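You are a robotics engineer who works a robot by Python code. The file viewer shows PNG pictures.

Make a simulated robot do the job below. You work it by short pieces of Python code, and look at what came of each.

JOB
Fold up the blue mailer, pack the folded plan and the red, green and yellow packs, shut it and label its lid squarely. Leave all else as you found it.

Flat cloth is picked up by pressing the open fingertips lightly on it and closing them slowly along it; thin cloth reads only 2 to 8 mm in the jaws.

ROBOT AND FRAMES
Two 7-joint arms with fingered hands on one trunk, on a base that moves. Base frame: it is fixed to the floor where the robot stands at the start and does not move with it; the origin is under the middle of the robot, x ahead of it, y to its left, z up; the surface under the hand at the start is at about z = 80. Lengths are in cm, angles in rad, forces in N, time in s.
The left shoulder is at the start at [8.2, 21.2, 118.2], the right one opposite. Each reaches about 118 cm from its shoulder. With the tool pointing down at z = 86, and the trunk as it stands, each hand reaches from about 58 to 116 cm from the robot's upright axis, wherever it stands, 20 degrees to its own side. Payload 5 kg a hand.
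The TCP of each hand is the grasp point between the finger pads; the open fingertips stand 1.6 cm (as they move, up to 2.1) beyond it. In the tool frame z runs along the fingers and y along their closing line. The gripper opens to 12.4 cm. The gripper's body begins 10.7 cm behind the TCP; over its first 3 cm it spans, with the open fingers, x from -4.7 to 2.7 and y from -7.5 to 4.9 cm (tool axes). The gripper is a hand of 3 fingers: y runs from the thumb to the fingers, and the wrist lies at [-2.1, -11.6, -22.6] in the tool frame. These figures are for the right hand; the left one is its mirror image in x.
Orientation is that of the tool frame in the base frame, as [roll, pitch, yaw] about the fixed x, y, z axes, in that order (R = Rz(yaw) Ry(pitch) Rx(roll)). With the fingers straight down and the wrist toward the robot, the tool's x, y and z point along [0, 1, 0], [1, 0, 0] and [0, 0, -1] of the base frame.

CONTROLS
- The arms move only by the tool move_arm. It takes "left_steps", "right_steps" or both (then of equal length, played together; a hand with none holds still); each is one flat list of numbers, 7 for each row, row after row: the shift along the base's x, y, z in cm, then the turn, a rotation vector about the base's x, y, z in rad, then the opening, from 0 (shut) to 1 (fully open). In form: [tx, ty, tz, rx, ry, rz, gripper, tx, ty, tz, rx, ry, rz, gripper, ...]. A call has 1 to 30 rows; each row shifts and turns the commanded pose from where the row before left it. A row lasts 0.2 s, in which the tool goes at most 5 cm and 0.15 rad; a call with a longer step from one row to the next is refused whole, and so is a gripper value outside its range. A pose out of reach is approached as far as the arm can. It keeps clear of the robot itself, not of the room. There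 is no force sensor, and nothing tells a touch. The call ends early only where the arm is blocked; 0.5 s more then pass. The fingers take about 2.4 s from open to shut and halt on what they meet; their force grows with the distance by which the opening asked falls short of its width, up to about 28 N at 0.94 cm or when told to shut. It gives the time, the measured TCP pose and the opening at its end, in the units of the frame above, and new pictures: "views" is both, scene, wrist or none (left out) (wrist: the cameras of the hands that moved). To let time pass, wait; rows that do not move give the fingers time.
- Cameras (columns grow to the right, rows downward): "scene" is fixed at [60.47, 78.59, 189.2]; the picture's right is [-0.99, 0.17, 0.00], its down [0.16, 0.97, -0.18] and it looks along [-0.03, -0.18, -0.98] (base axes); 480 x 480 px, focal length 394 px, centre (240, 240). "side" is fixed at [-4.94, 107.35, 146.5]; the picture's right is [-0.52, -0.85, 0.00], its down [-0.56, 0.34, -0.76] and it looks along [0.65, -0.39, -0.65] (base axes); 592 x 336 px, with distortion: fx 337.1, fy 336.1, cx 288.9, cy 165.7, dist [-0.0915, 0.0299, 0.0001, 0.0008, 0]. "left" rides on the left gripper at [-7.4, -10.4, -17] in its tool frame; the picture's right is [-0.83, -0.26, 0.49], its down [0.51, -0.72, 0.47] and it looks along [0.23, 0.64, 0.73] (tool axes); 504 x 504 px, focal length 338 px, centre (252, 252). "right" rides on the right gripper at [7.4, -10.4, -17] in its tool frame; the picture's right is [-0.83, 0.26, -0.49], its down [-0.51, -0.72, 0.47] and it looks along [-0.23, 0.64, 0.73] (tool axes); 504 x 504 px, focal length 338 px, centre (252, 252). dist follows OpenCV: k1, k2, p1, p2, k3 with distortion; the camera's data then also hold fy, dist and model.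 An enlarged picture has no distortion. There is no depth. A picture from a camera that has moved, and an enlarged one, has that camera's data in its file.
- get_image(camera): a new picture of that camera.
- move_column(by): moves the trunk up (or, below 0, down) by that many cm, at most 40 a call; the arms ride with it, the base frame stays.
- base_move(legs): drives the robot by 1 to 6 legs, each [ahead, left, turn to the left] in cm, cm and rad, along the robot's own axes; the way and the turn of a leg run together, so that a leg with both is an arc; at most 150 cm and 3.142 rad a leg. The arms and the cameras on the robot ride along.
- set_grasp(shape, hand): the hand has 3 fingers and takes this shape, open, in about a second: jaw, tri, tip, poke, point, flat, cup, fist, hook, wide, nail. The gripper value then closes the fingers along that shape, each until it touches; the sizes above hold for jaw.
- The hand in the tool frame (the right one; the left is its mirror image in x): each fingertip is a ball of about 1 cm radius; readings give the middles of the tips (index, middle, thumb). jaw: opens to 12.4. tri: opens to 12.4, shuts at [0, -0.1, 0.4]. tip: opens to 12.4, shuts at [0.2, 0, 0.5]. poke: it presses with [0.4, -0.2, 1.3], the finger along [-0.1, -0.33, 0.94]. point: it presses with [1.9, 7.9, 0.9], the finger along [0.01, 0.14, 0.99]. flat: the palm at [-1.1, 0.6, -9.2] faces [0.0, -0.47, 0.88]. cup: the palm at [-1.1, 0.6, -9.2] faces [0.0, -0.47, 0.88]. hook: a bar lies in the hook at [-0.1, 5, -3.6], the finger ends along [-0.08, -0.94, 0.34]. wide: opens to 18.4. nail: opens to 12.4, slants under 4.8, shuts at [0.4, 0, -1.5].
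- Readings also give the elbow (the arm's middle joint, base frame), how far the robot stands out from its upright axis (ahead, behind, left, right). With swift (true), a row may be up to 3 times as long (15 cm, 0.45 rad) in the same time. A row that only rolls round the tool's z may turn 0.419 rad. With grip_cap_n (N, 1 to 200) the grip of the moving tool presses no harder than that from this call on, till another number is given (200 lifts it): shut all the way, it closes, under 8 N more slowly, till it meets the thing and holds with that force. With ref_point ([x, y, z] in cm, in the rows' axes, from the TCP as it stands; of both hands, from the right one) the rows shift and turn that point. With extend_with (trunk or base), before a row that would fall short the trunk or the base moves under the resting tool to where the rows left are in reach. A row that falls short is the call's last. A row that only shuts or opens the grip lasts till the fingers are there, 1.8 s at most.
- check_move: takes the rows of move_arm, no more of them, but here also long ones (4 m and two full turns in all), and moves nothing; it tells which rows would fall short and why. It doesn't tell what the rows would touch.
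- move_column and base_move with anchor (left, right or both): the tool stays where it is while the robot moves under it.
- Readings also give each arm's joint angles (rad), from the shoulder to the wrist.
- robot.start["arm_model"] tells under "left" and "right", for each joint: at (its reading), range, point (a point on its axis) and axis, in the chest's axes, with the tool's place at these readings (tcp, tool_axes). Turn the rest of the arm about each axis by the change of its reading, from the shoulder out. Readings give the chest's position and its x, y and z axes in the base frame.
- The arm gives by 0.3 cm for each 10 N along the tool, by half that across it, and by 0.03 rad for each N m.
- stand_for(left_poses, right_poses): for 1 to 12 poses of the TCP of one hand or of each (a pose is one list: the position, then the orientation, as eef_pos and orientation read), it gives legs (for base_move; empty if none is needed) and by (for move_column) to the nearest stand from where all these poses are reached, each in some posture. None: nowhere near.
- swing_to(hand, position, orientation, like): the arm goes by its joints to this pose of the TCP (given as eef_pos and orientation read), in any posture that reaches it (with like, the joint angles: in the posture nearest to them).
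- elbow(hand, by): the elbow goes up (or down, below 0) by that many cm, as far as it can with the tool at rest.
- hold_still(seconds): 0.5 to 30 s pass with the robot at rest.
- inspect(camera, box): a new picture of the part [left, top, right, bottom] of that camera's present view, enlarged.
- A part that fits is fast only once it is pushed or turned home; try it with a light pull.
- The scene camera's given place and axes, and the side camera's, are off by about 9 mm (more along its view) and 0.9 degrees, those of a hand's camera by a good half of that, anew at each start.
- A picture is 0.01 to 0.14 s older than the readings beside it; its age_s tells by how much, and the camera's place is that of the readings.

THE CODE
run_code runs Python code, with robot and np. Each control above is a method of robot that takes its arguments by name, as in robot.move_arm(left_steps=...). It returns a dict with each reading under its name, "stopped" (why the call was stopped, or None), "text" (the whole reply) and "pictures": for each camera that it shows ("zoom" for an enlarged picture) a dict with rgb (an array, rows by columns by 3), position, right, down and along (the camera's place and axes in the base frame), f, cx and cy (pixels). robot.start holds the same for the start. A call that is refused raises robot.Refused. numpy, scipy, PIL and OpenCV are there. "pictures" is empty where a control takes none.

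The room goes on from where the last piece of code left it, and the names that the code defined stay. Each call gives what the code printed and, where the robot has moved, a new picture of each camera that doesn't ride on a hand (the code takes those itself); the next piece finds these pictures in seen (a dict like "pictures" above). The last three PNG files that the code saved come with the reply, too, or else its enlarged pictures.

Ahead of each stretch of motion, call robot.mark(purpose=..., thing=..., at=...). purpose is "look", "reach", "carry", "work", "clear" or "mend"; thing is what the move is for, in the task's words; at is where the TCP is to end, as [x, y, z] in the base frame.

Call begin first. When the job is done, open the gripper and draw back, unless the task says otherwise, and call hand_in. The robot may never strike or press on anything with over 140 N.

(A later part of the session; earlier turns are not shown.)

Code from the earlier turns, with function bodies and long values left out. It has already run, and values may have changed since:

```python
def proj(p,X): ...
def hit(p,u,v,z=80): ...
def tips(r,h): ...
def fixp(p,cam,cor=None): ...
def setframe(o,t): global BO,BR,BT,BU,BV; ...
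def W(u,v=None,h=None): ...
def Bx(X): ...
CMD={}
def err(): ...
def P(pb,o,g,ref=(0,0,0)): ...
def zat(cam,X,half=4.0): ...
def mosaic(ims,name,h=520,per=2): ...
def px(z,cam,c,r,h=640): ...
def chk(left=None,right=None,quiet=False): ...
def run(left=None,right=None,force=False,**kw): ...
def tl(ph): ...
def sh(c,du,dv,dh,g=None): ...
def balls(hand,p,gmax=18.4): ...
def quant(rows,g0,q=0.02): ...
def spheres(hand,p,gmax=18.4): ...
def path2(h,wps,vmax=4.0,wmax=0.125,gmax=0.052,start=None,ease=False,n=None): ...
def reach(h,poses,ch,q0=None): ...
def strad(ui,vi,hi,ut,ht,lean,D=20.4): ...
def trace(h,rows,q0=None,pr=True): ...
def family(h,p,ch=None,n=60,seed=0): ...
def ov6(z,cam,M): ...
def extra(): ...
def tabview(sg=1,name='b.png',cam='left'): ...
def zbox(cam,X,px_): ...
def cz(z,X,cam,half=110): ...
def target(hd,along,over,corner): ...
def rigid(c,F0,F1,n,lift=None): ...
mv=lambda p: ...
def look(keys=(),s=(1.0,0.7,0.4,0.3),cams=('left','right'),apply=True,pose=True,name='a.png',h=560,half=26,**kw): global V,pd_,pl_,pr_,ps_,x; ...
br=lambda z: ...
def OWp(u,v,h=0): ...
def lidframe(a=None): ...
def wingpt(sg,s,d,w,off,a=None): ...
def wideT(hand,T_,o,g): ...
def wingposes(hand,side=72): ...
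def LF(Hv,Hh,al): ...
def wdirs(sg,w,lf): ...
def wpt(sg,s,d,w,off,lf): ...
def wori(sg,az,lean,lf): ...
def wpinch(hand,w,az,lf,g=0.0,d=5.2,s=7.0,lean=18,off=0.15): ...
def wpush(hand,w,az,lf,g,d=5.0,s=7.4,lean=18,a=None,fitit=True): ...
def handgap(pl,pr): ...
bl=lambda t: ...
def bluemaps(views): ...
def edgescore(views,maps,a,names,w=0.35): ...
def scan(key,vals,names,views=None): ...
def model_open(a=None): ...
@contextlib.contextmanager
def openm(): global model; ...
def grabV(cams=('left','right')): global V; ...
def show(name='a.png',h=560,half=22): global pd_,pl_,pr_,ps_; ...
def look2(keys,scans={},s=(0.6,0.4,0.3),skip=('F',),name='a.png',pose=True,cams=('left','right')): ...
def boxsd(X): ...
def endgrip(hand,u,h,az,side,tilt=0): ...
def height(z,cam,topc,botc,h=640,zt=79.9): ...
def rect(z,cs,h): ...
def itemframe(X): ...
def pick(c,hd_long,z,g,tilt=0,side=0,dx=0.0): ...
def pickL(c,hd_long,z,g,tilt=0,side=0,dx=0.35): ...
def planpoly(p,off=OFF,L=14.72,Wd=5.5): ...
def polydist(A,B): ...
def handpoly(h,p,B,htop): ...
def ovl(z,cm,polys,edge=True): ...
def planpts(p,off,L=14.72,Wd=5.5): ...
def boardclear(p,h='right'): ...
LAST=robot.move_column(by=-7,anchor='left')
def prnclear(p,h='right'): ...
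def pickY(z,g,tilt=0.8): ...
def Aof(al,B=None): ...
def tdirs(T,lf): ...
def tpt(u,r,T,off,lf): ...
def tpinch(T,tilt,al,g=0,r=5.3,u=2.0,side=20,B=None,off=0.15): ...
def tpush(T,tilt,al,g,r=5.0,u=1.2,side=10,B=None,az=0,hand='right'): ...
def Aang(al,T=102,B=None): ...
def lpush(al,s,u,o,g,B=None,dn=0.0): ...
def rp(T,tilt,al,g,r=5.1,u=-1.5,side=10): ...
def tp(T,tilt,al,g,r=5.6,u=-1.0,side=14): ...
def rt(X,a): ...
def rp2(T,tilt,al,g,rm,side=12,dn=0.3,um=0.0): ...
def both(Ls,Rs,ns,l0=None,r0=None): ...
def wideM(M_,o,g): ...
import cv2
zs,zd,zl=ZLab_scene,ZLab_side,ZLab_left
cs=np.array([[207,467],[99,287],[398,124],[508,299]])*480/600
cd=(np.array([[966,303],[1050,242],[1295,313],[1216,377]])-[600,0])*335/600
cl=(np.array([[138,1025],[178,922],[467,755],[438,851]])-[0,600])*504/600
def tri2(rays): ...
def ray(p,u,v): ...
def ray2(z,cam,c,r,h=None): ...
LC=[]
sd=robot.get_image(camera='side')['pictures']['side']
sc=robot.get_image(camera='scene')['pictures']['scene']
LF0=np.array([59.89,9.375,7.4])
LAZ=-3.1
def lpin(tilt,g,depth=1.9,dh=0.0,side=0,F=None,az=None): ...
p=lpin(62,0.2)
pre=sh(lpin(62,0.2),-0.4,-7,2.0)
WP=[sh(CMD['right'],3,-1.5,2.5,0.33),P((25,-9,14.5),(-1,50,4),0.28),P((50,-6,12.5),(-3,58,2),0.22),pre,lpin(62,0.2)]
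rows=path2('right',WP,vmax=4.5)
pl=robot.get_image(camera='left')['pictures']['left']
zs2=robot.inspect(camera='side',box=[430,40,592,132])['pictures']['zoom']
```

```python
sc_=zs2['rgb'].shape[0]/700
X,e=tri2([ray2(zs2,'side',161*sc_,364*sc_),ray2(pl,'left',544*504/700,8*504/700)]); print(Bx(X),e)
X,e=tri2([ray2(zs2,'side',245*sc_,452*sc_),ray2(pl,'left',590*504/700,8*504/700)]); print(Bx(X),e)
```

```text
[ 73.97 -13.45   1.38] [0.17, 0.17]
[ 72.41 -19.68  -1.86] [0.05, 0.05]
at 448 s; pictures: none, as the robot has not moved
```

```python
pre=sh(lpin(62,0.2),-0.35,-6.5,1.0)
WP=[sh(CMD['right'],4,-1.5,3.5,0.33),P((22,-8.5,16.5),(-1,50,2),0.28),P((38,-6,17),(-2,55,0),0.24),P((52,-1,14),(-3,60,0),0.2),pre]
rows=path2('right',WP,vmax=4.5,ease=False)
for p in rows: print(Bx(p[0]))
k=next(i for i,p in enumerate(rows) if Bx(p[0])[0]>36)
robot.mark(purpose='reach',thing='the label on the printer',at=[float(x) for x in lpin(62,0)[0]])
rows=quant(rows,CMD['right'][2])
run(right=rows[:k+1])
print(LAST['right_joint angles'],Bx(np.array(LAST['right_elbow'])),LAST['stopped'])
REST=rows[k+1:]
trace('right',REST+[lpin(62,0.2)])
```

```text
[  4.13 -10.64  12.16]
[  7.61 -11.34  13.74]
[ 11.72 -10.88  14.95]
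[16.16 -9.81 15.85]
[20.62 -8.74 16.4 ]
[24.91 -8.1  16.65]
[29.25 -7.54 16.83]
[33.57 -6.91 16.95]
[37.78 -6.05 17.  ]
[41.97 -4.93 16.69]
[46.16 -3.59 15.85]
[50.08 -1.99 14.69]
[53.5  -0.11 13.32]
[56.63  2.03 11.23]
[59.44  4.43  8.63]
[0.604, 1.271, -0.805, 2.487, -0.763, -1.388, 1.707] [ 80.93 -43.39  28.05] None
[ 0.56  1.39 -0.78  2.45 -0.79 -1.36  1.86] 0.0 [ 83. -44.  33.]
[ 0.51  1.48 -0.78  2.39 -0.84 -1.34  2.01] 0.0 [ 84. -45.  38.]
[ 0.49  1.53 -0.8   2.31 -0.89 -1.32  2.14] 0.0 [ 84. -45.  40.]
[ 0.47  1.55 -0.8   2.22 -0.93 -1.29  2.25] 0.0 [ 84. -45.  41.]
[ 0.47  1.54 -0.81  2.11 -0.98 -1.25  2.33] 0.0 [ 84. -45.  40.]
[ 0.47  1.49 -0.81  1.99 -1.04 -1.2   2.4 ] 0.0 [ 84. -45.  38.]
[ 0.56  1.37 -0.76  1.84 -1.05 -1.03  2.37] 0.0 [ 83. -44.  33.]
at 450 s; pictures: scene, side
```

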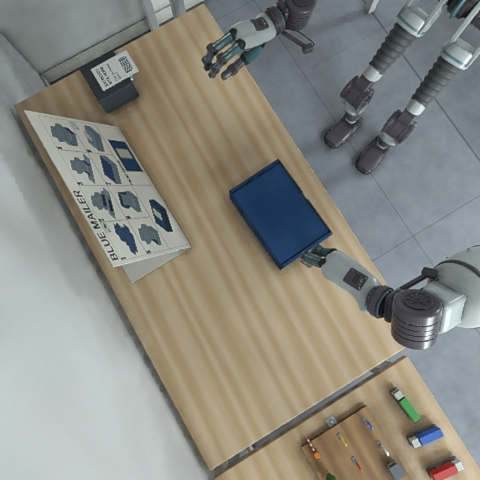

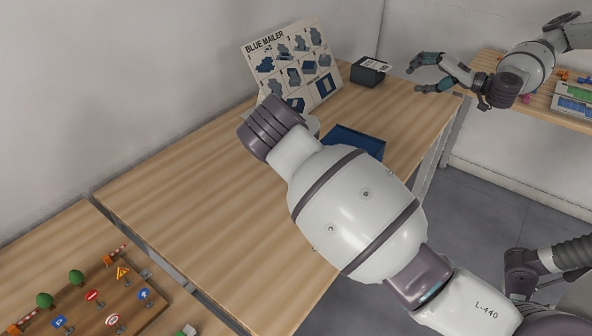

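```python
ZBOX=robot.get_image(camera='right')['pictures']['right']
run(right=REST)
print(err(),Bx(np.array(LAST['right_elbow'])),LAST['stopped'])
pr_=robot.get_image(camera='right')['pictures']['right']
zr=zat('right',W(LF0+[0,3,0]),8)
ZLr=zr
poly=[W(np.array([56.68,20.97,7.4])),W(np.array([64.35,20.62,7.4])),W(np.array([63.74,9.2,7.4])),W(np.array([56.04,9.55,7.4]))]
im=cv2.resize(zr['rgb'],(1008,1008),interpolation=cv2.INTER_CUBIC)
pp=fixp(zr,'right')
for X in poly:
    q=(proj(pp,X)+0.5)*2; cv2.circle(im,(int(q[0]),int(q[1])),4,(255,0,0),1)
mosaic([pr_['rgb'],im],'c.png',900,2)
```

```text
l meas-cmd B [-0.23  0.2   0.02] rot [-0.03  0.41  0.55]
r meas-cmd B [-0.44 -0.28  0.11] rot [-0.44 -0.21 -0.01]
None [ 83.78 -45.2   38.13] None
at 452 s; pictures: scene, side, c.png
```

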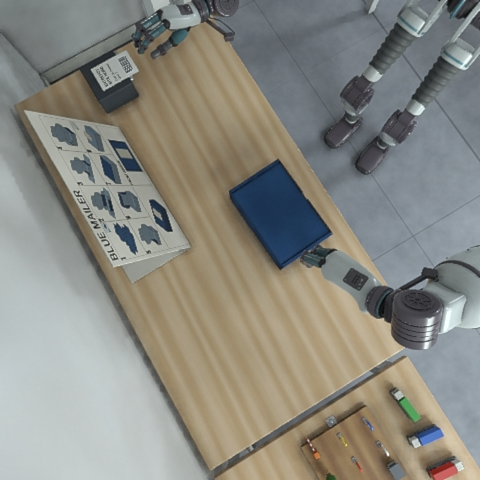

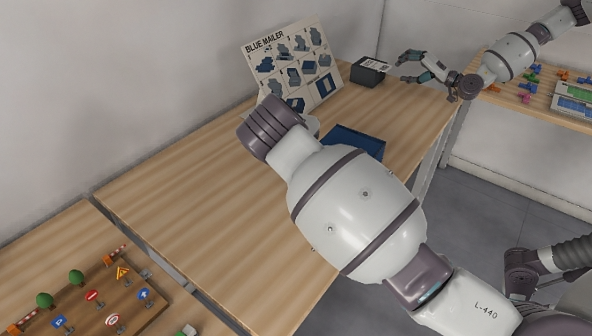

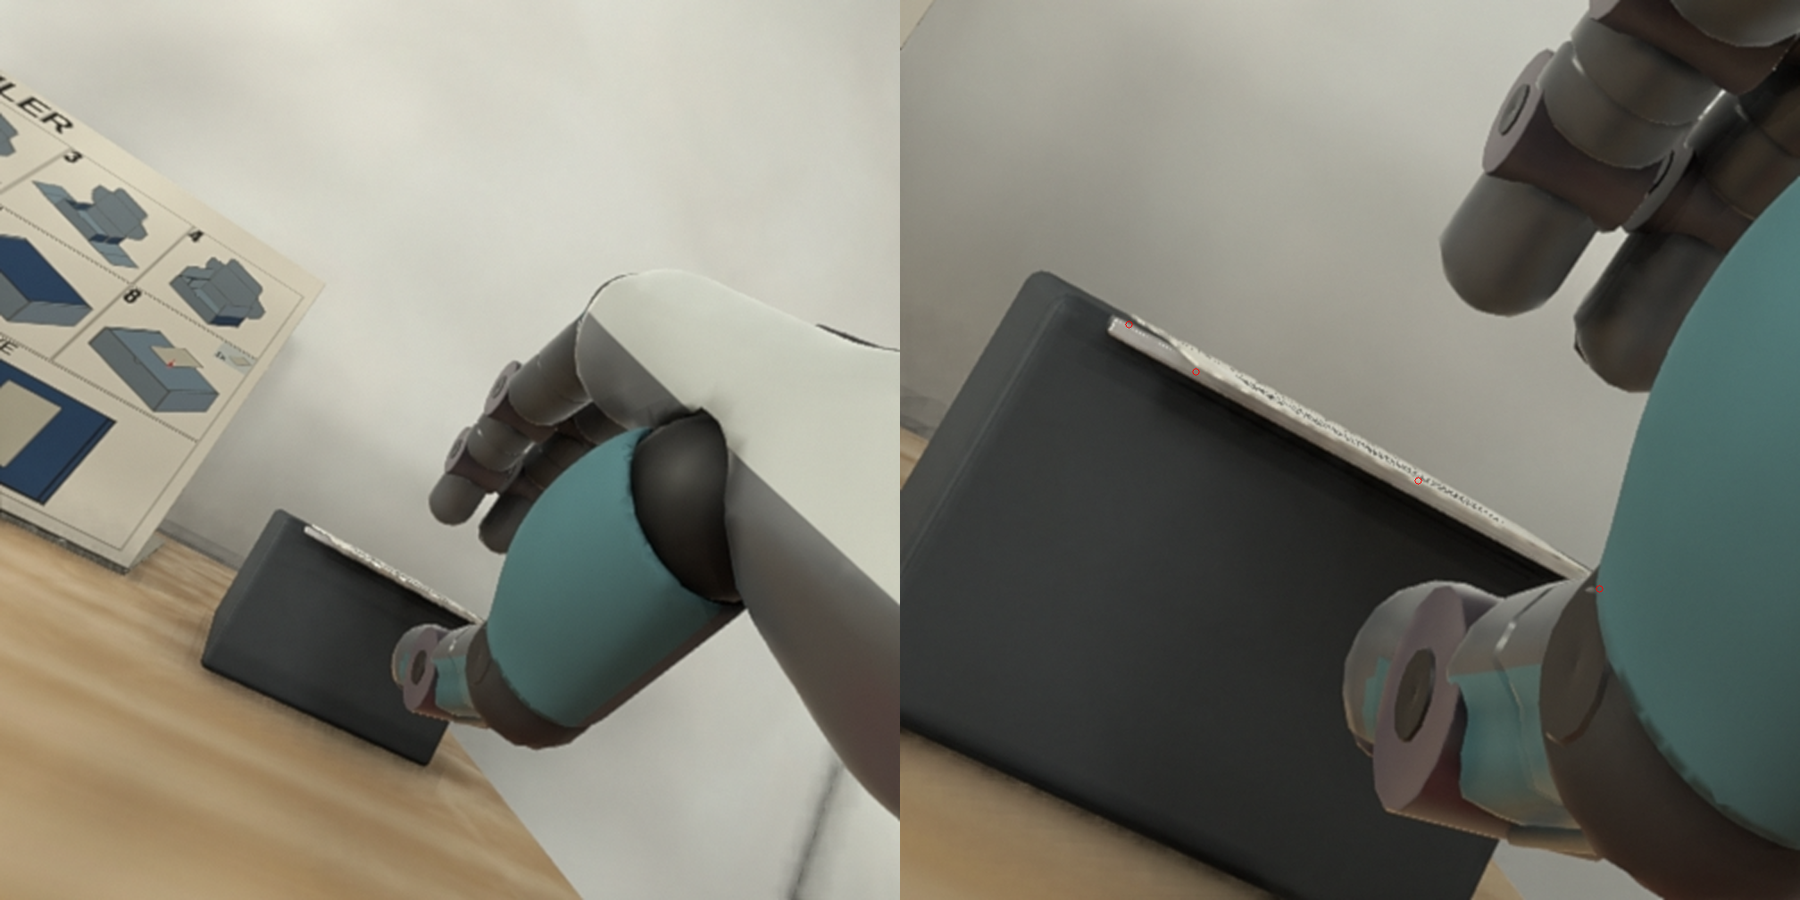

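```python
ims=[]
for cam,hh in [('scene',9),('side',9)]:
    z=zat(cam,W(LF0+[0,-2,0]),hh); pp=fixp(z,cam); im=cv2.resize(z['rgb'],None,fx=2,fy=2,interpolation=cv2.INTER_CUBIC)
    for X in poly:
        q=(proj(pp,X)+0.5)*2; cv2.circle(im,(int(q[0]),int(q[1])),4,(255,0,0),1)
    for X in tips(LAST,'right'):
        q=(proj(pp,X)+0.5)*2; rad=pp['f']/np.dot(X-pp['position'],pp['along'])*2; cv2.circle(im,(int(q[0]),int(q[1])),int(rad),(255,255,0),1)
    ims.append(im)
mosaic(ims,'c.png',700,2)
```

```text
at 452 s; pictures: c.png
```

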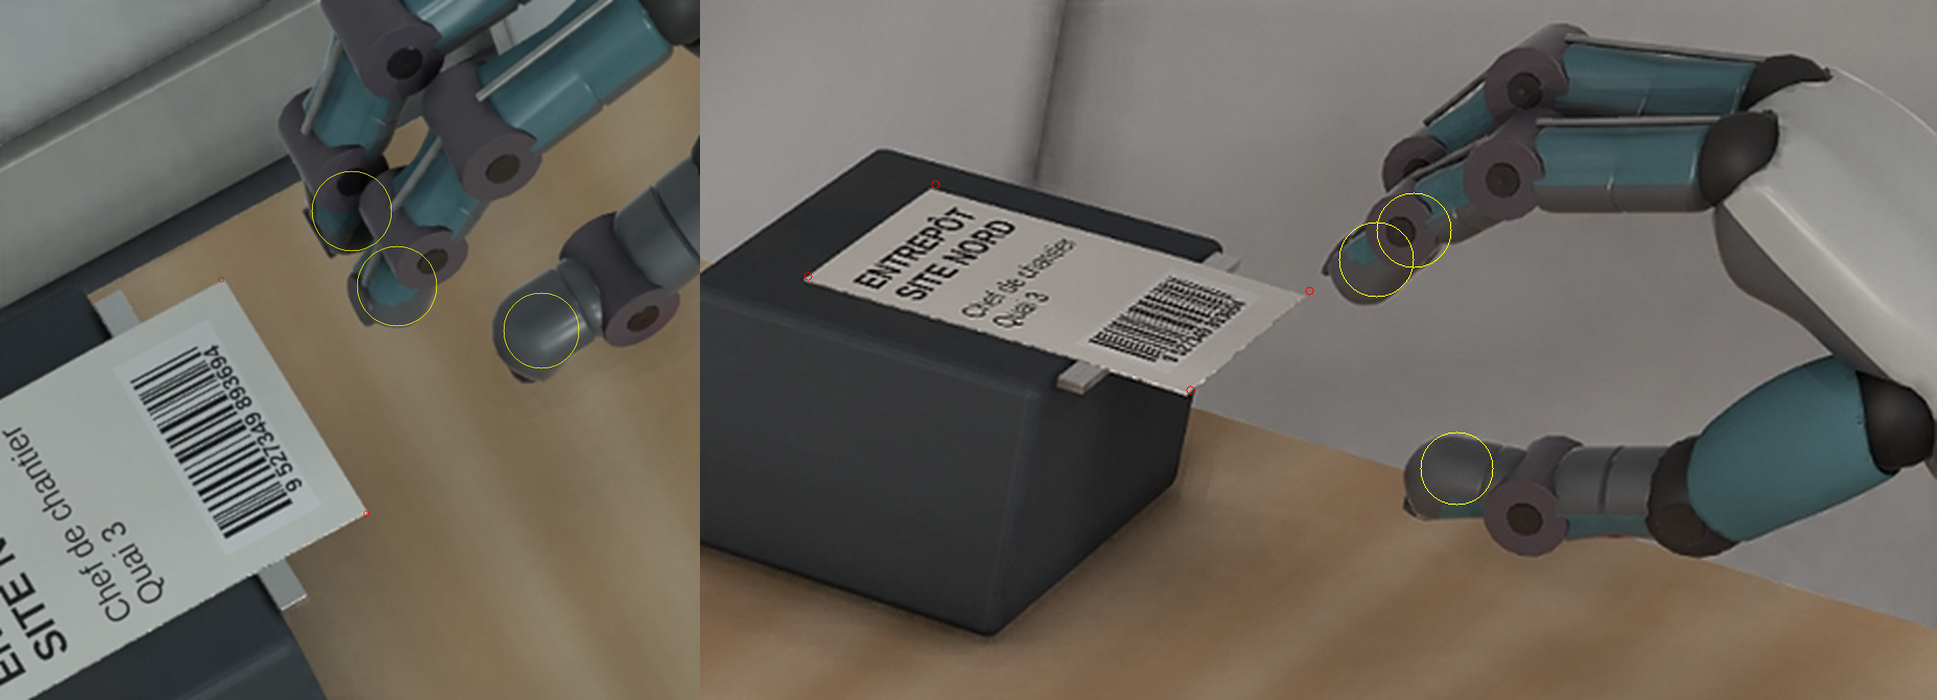

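```python
G0=sh(lpin(62,0.14,depth=1.8,dh=0.0),0.42,-0.08,0.0); G1=(G0[0],G0[1],0.0)
mid=sh(G0,-0.1,-2.5,0.15,0.18)
rows=path2('right',[mid,G0],vmax=1.6)
for p in rows: print(balls('right',p).round(1).tolist())
robot.mark(purpose='reach',thing='the label on the printer',at=[float(x) for x in G0[0]])
run(right=quant(rows,CMD['right'][2]))
print(err(),[Bx(t) for t in tips(LAST,'right')])
def labview(name='c.png',c=None,hh=8):
    c=LF0+[0,3,0] if c is None else np.array(c); ims=[]
    for cam in ['scene','side','right']:
        z=zat(cam,W(c),hh); ims.append(z['rgb']); globals()['ZV_'+cam]=z
    mosaic(ims,name,600,2)
labview('b.png')
```

```text
[[59.0, 7.4, 10.6], [61.4, 7.3, 10.6], [59.7, 4.6, 5.5]]
[[59.2, 8.6, 10.2], [61.6, 8.5, 10.2], [59.9, 5.9, 5.3]]
[[59.3, 9.8, 9.9], [61.8, 9.7, 10.0], [60.0, 7.2, 5.2]]
[[59.4, 11.0, 9.7], [61.9, 10.9, 9.7], [60.1, 8.6, 5.2]]
[[59.4, 12.2, 9.4], [61.9, 12.1, 9.5], [60.2, 10.0, 5.4]]
l meas-cmd B [-0.17  0.23  0.05] rot [-0.03  0.41  0.55]
r meas-cmd B [-0.21 -0.19 -0.07] rot [-0.44 -0.21 -0.01]
None [array([59.21, 12.03,  9.07]), array([61.67, 12.06,  9.35]), array([59.93,  9.82,  5.46])]
at 454 s; pictures: scene, side, b.png
```

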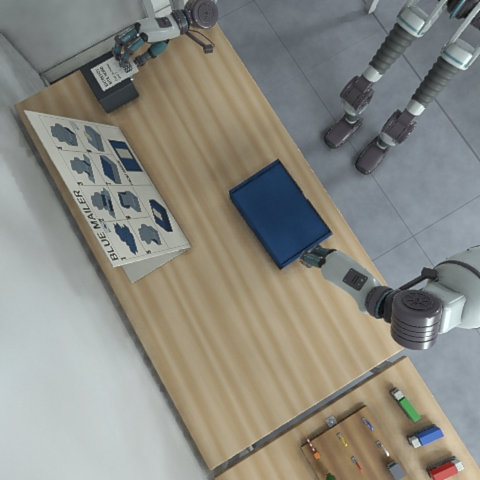

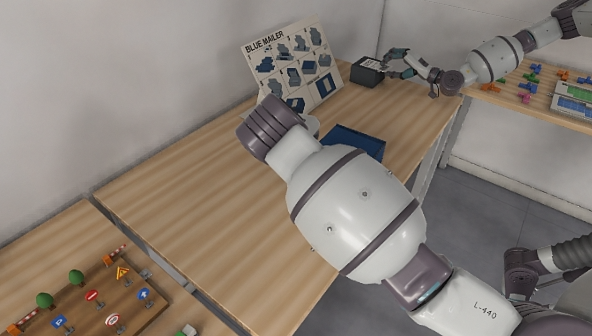

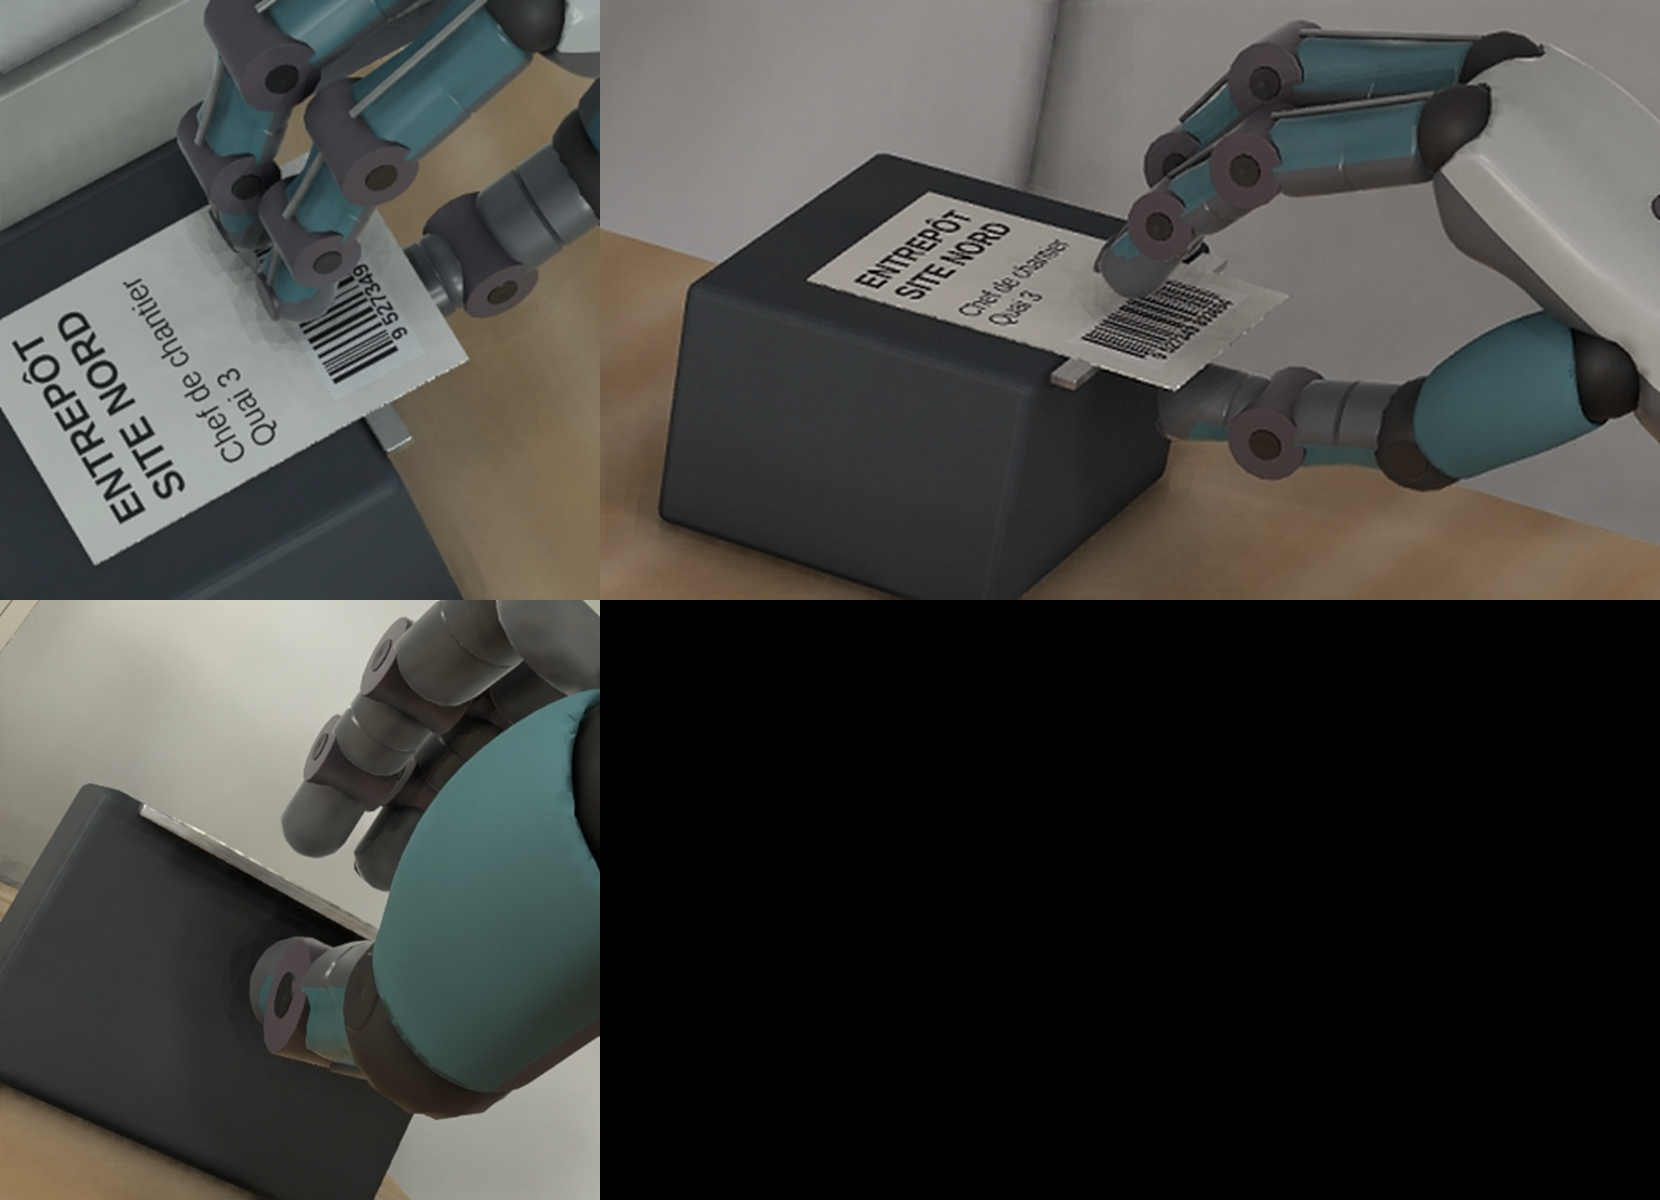

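```python
run(right=[G1],grip_cap_n=14)
print(err(),LAST['right_finger_gap'],[Bx(t) for t in tips(LAST,'right')],LAST['right_fingertips'])
labview('b.png')
```

```text
l meas-cmd B [-0.31  0.21  0.14] rot [-0.03  0.41  0.55]
r meas-cmd B [-0.32 -0.18  0.28] rot [-0.04 -0.28 -0.06]
None 0.2 [array([59.07, 11.45,  8.46]), array([61.48, 11.49,  8.57]), array([59.84, 10.35,  6.94])] [[0.86, 0.88, 0.48], [-1.55, 1.05, 0.58], [0.04, -0.96, 0.26]]
at 455 s; pictures: scene, side, b.png
```

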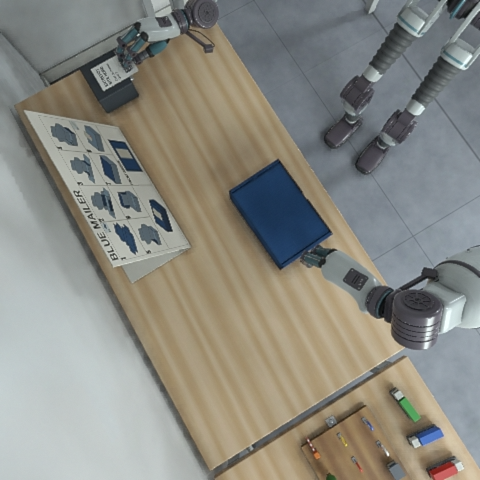

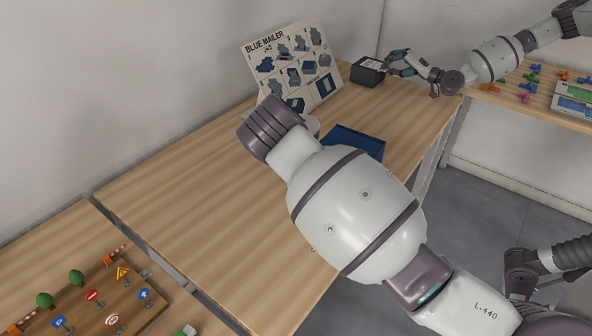

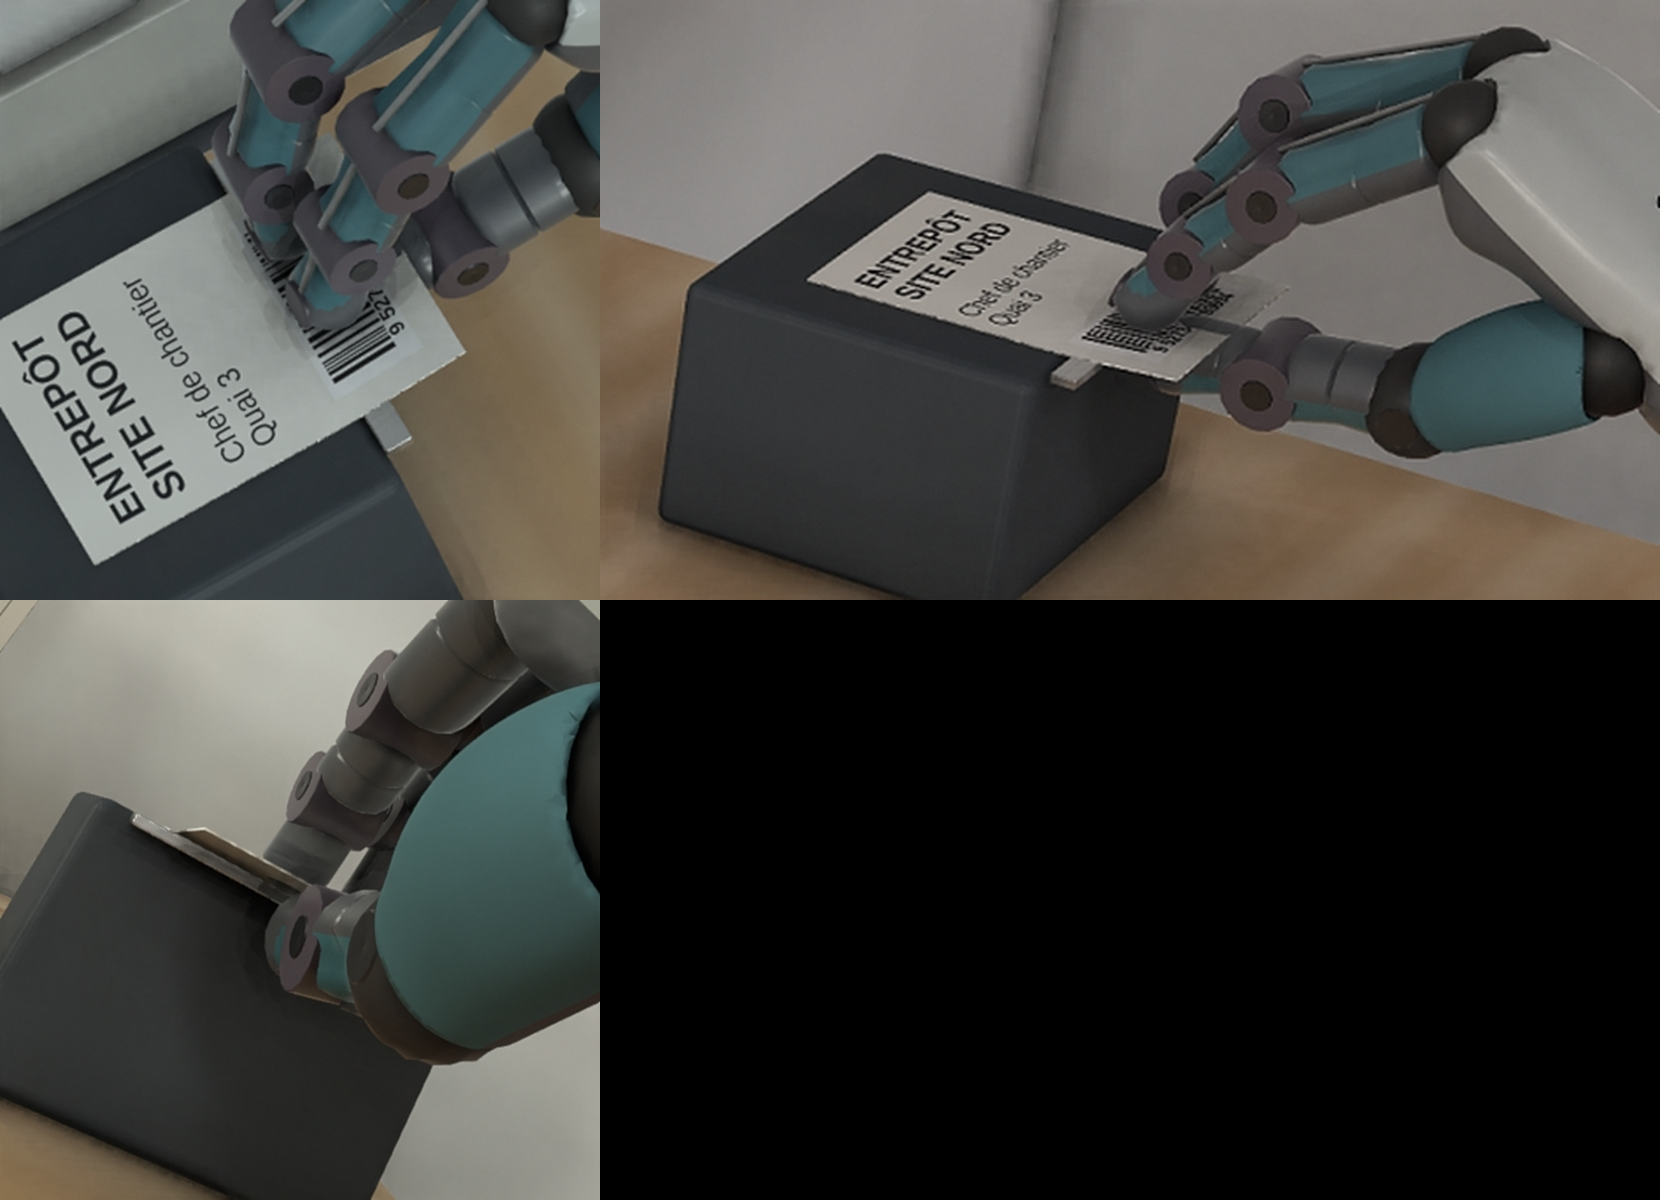

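```python
Pk=[sh(G1,0.0,0.1,1.0),sh(G1,0.02,0.3,2.0),sh(G1,0.03,0.55,3.0)]
robot.mark(purpose='carry',thing='the label',at=[float(x) for x in Pk[-1][0]])
run(right=path2('right',Pk,vmax=0.8))
print(err(),LAST['right_finger_gap'],[Bx(t) for t in tips(LAST,'right')],LAST['right_fingertips'])
labview('b.png',LF0+[0,4,1],9)
```

```text
l meas-cmd B [-0.29  0.24  0.12] rot [-0.03  0.41  0.55]
r meas-cmd B [-0.19 -0.13  0.04] rot [-0.27 -0.27 -0.12]
None 0.16 [array([59.24, 11.87, 11.13]), array([61.6 , 11.8 , 11.13]), array([60.08, 11.01,  9.8 ])] [[0.84, 0.72, 0.36], [-1.52, 0.74, 0.42], [-0.04, -0.84, 0.27]]
at 456 s; pictures: scene, side, b.png
```

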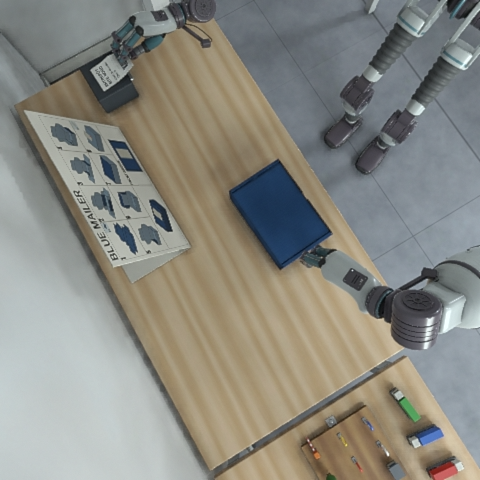

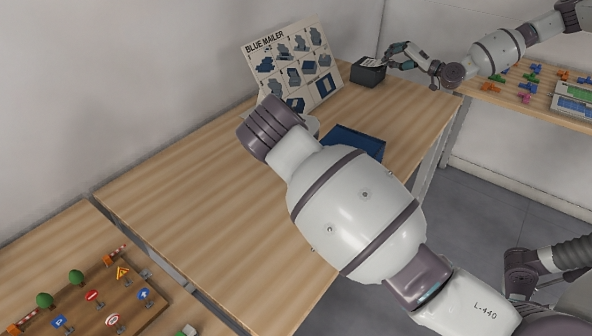

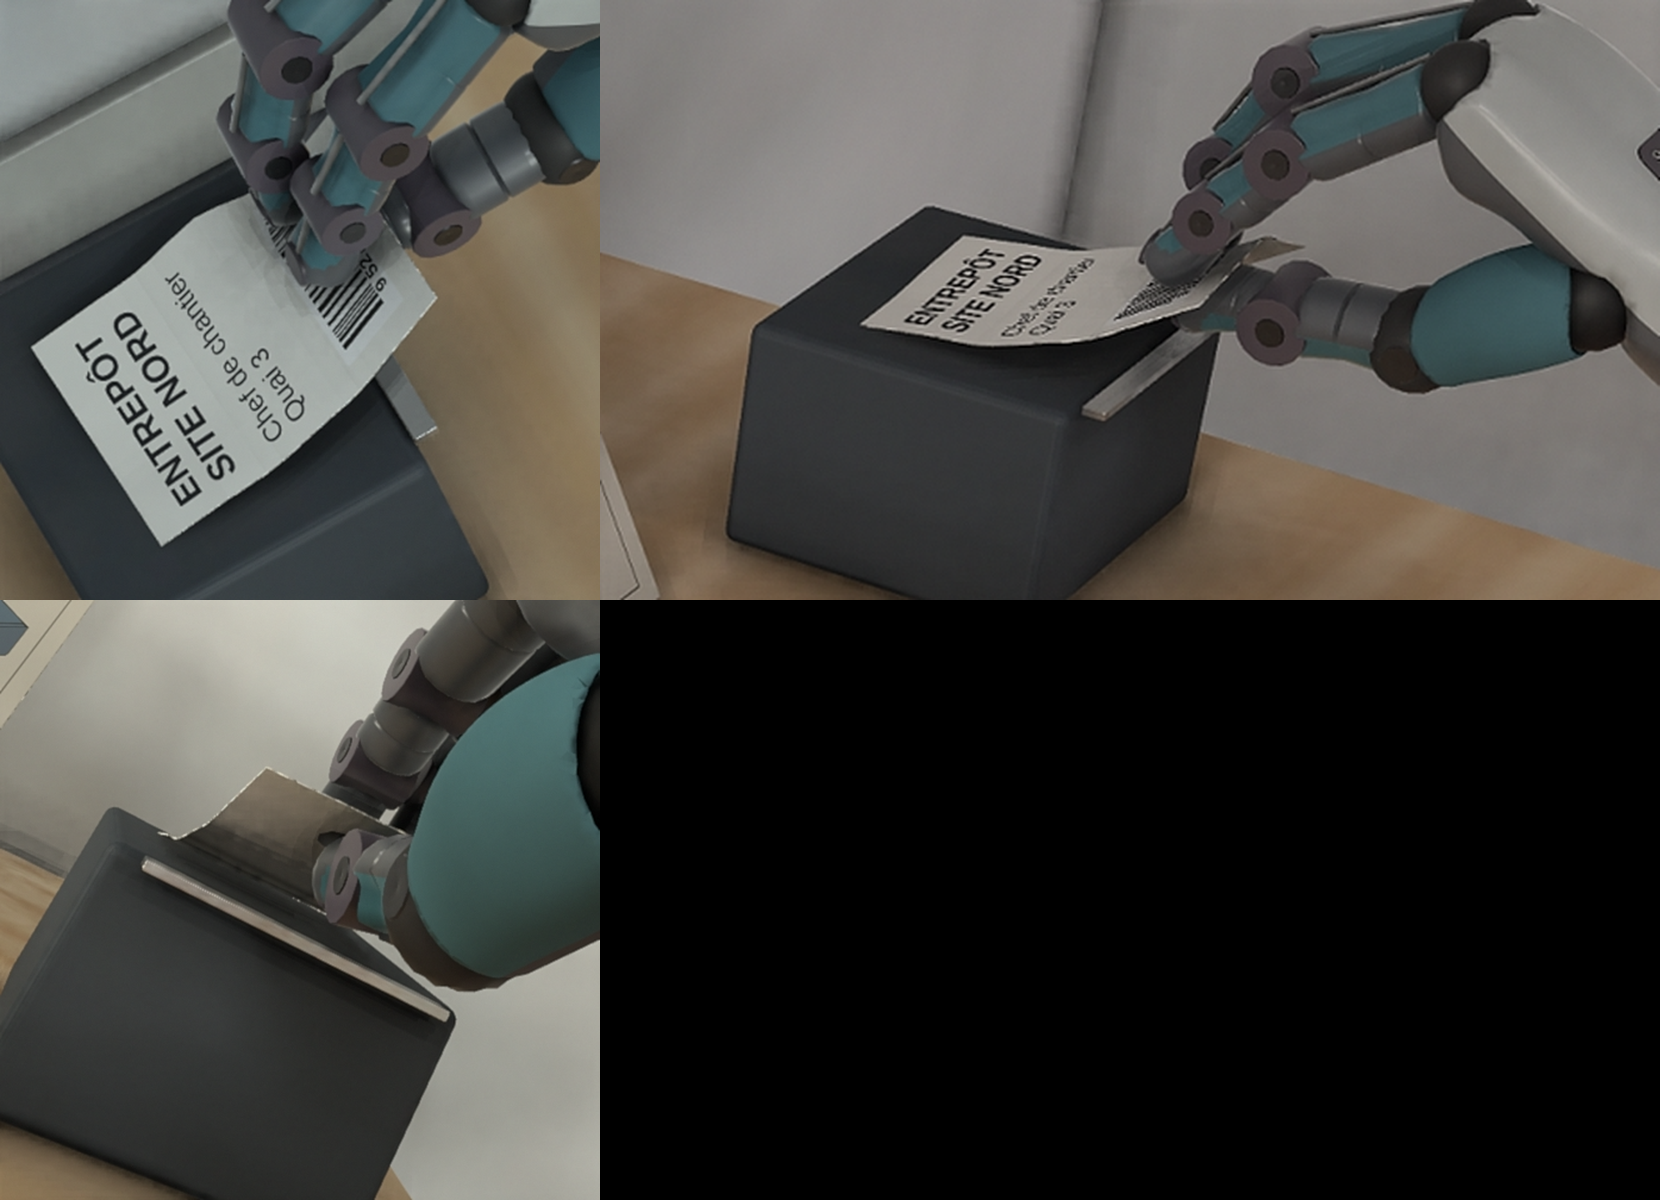

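```python
c0=Bx(CMD['right'][0]); print(c0)
Q1=P(tuple(c0+[0,0.2,3.0]),(-3,64,0),0.0); Q2=P(tuple(c0+[-2,-1.5,7.0]),(-3,70,0),0.0)
rows=path2('right',[Q1,Q2],vmax=1.6,wmax=0.06)
print(len(rows)); 
run(right=rows)
print(err(),LAST['right_finger_gap'],[Bx(t) for t in tips(LAST,'right')],Bx(np.array(LAST['right_elbow'])))
labview('b.png',Bx(CMD['right'][0])+[0,3,-2],9)
```

```text
[60.23 11.3  10.63]
5
l meas-cmd B [-0.3   0.22  0.13] rot [-0.03  0.41  0.55]
r meas-cmd B [-0.31  0.01  0.15] rot [-0.26 -0.33 -0.11]
None 0.16 [array([57.11, 10.45, 18.33]), array([59.47, 10.38, 18.34]), array([57.97,  9.77, 16.9 ])] [ 83.59 -44.13  37.49]
at 458 s; pictures: scene, side, b.png
```

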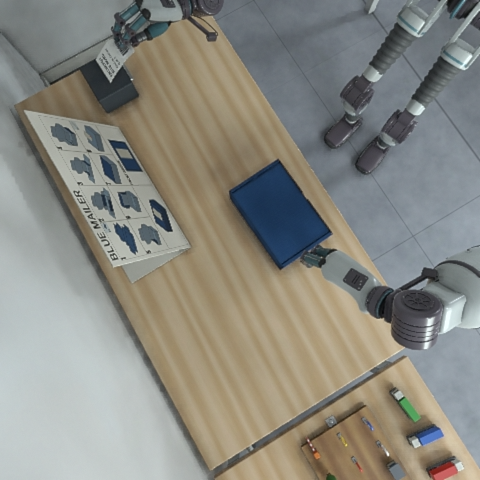

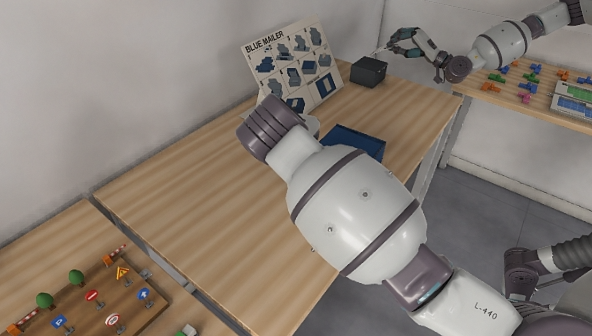

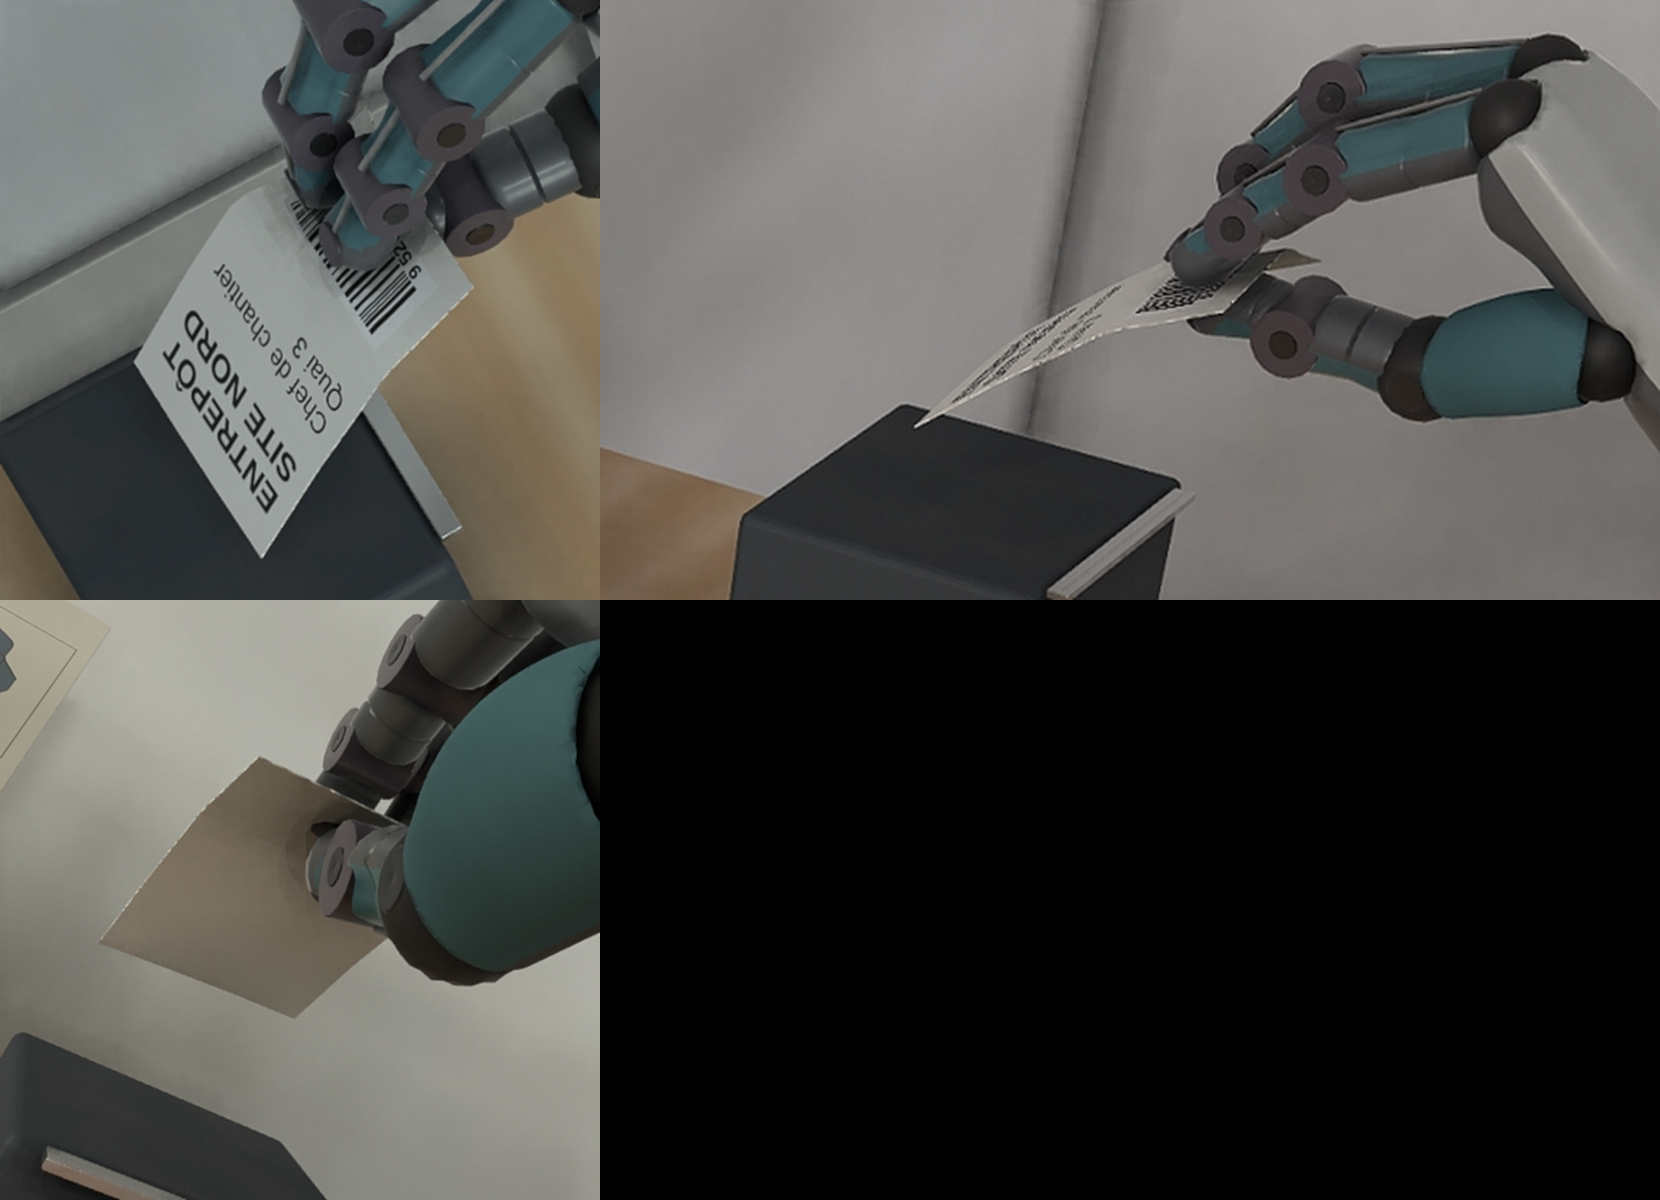

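```python
def rz(cam,c,r,H=600):
    z=globals()['ZV_'+cam]; s=z['rgb'].shape[0]/H; return ray2(z,cam,c*s,r*s)
obs={'BL':[('scene',262,557),('side',315,428),('right',99,342)],'BR':[('scene',135,361),('right',296,418)],'FL':[('scene',473,288),('right',259,157)]}
pm=np.array(LAST['right_eef_pos']); c0=Bx(CMD['right'][0])
LK={}
for k,o in obs.items():
    X,e=tri2([rz(*a) for a in o]); LK[k]=Bx(X); print(k,Bx(X),e,Bx(X)-c0)
d=LK['BR']-LK['BL']; print(np.linalg.norm(d),np.degrees(np.arctan2(d[1],d[0])),np.degrees(np.arcsin(d[2]/np.linalg.norm(d))),np.linalg.norm(LK['BL']-LK['FL']))
print(BO,np.degrees(BT))
look2([],cams=('left',))
print(BO,np.degrees(BT))
```

```text
BL [54.49 18.02 11.8 ] [0.12, 0.13, 0.06] [-3.74  8.22 -5.83]
BR [62.08 17.91 12.37] [0.06, 0.06] [ 3.85  8.1  -5.26]
FL [54.    8.62 17.95] [0.08, 0.08] [-4.23 -1.18  0.32]
7.616557534514973 -0.8863209278239553 4.282277908430526 11.247456263208806
[48.27 58.15 79.9 ] 24.0877856434398
fit n 456 med 0.057 d [ 0.08 -0.01  0.07] {} sd [0.01 0.01 0.06]
[48.3  58.07 79.9 ] 24.160244039520514
at 458 s; pictures: a.png
```

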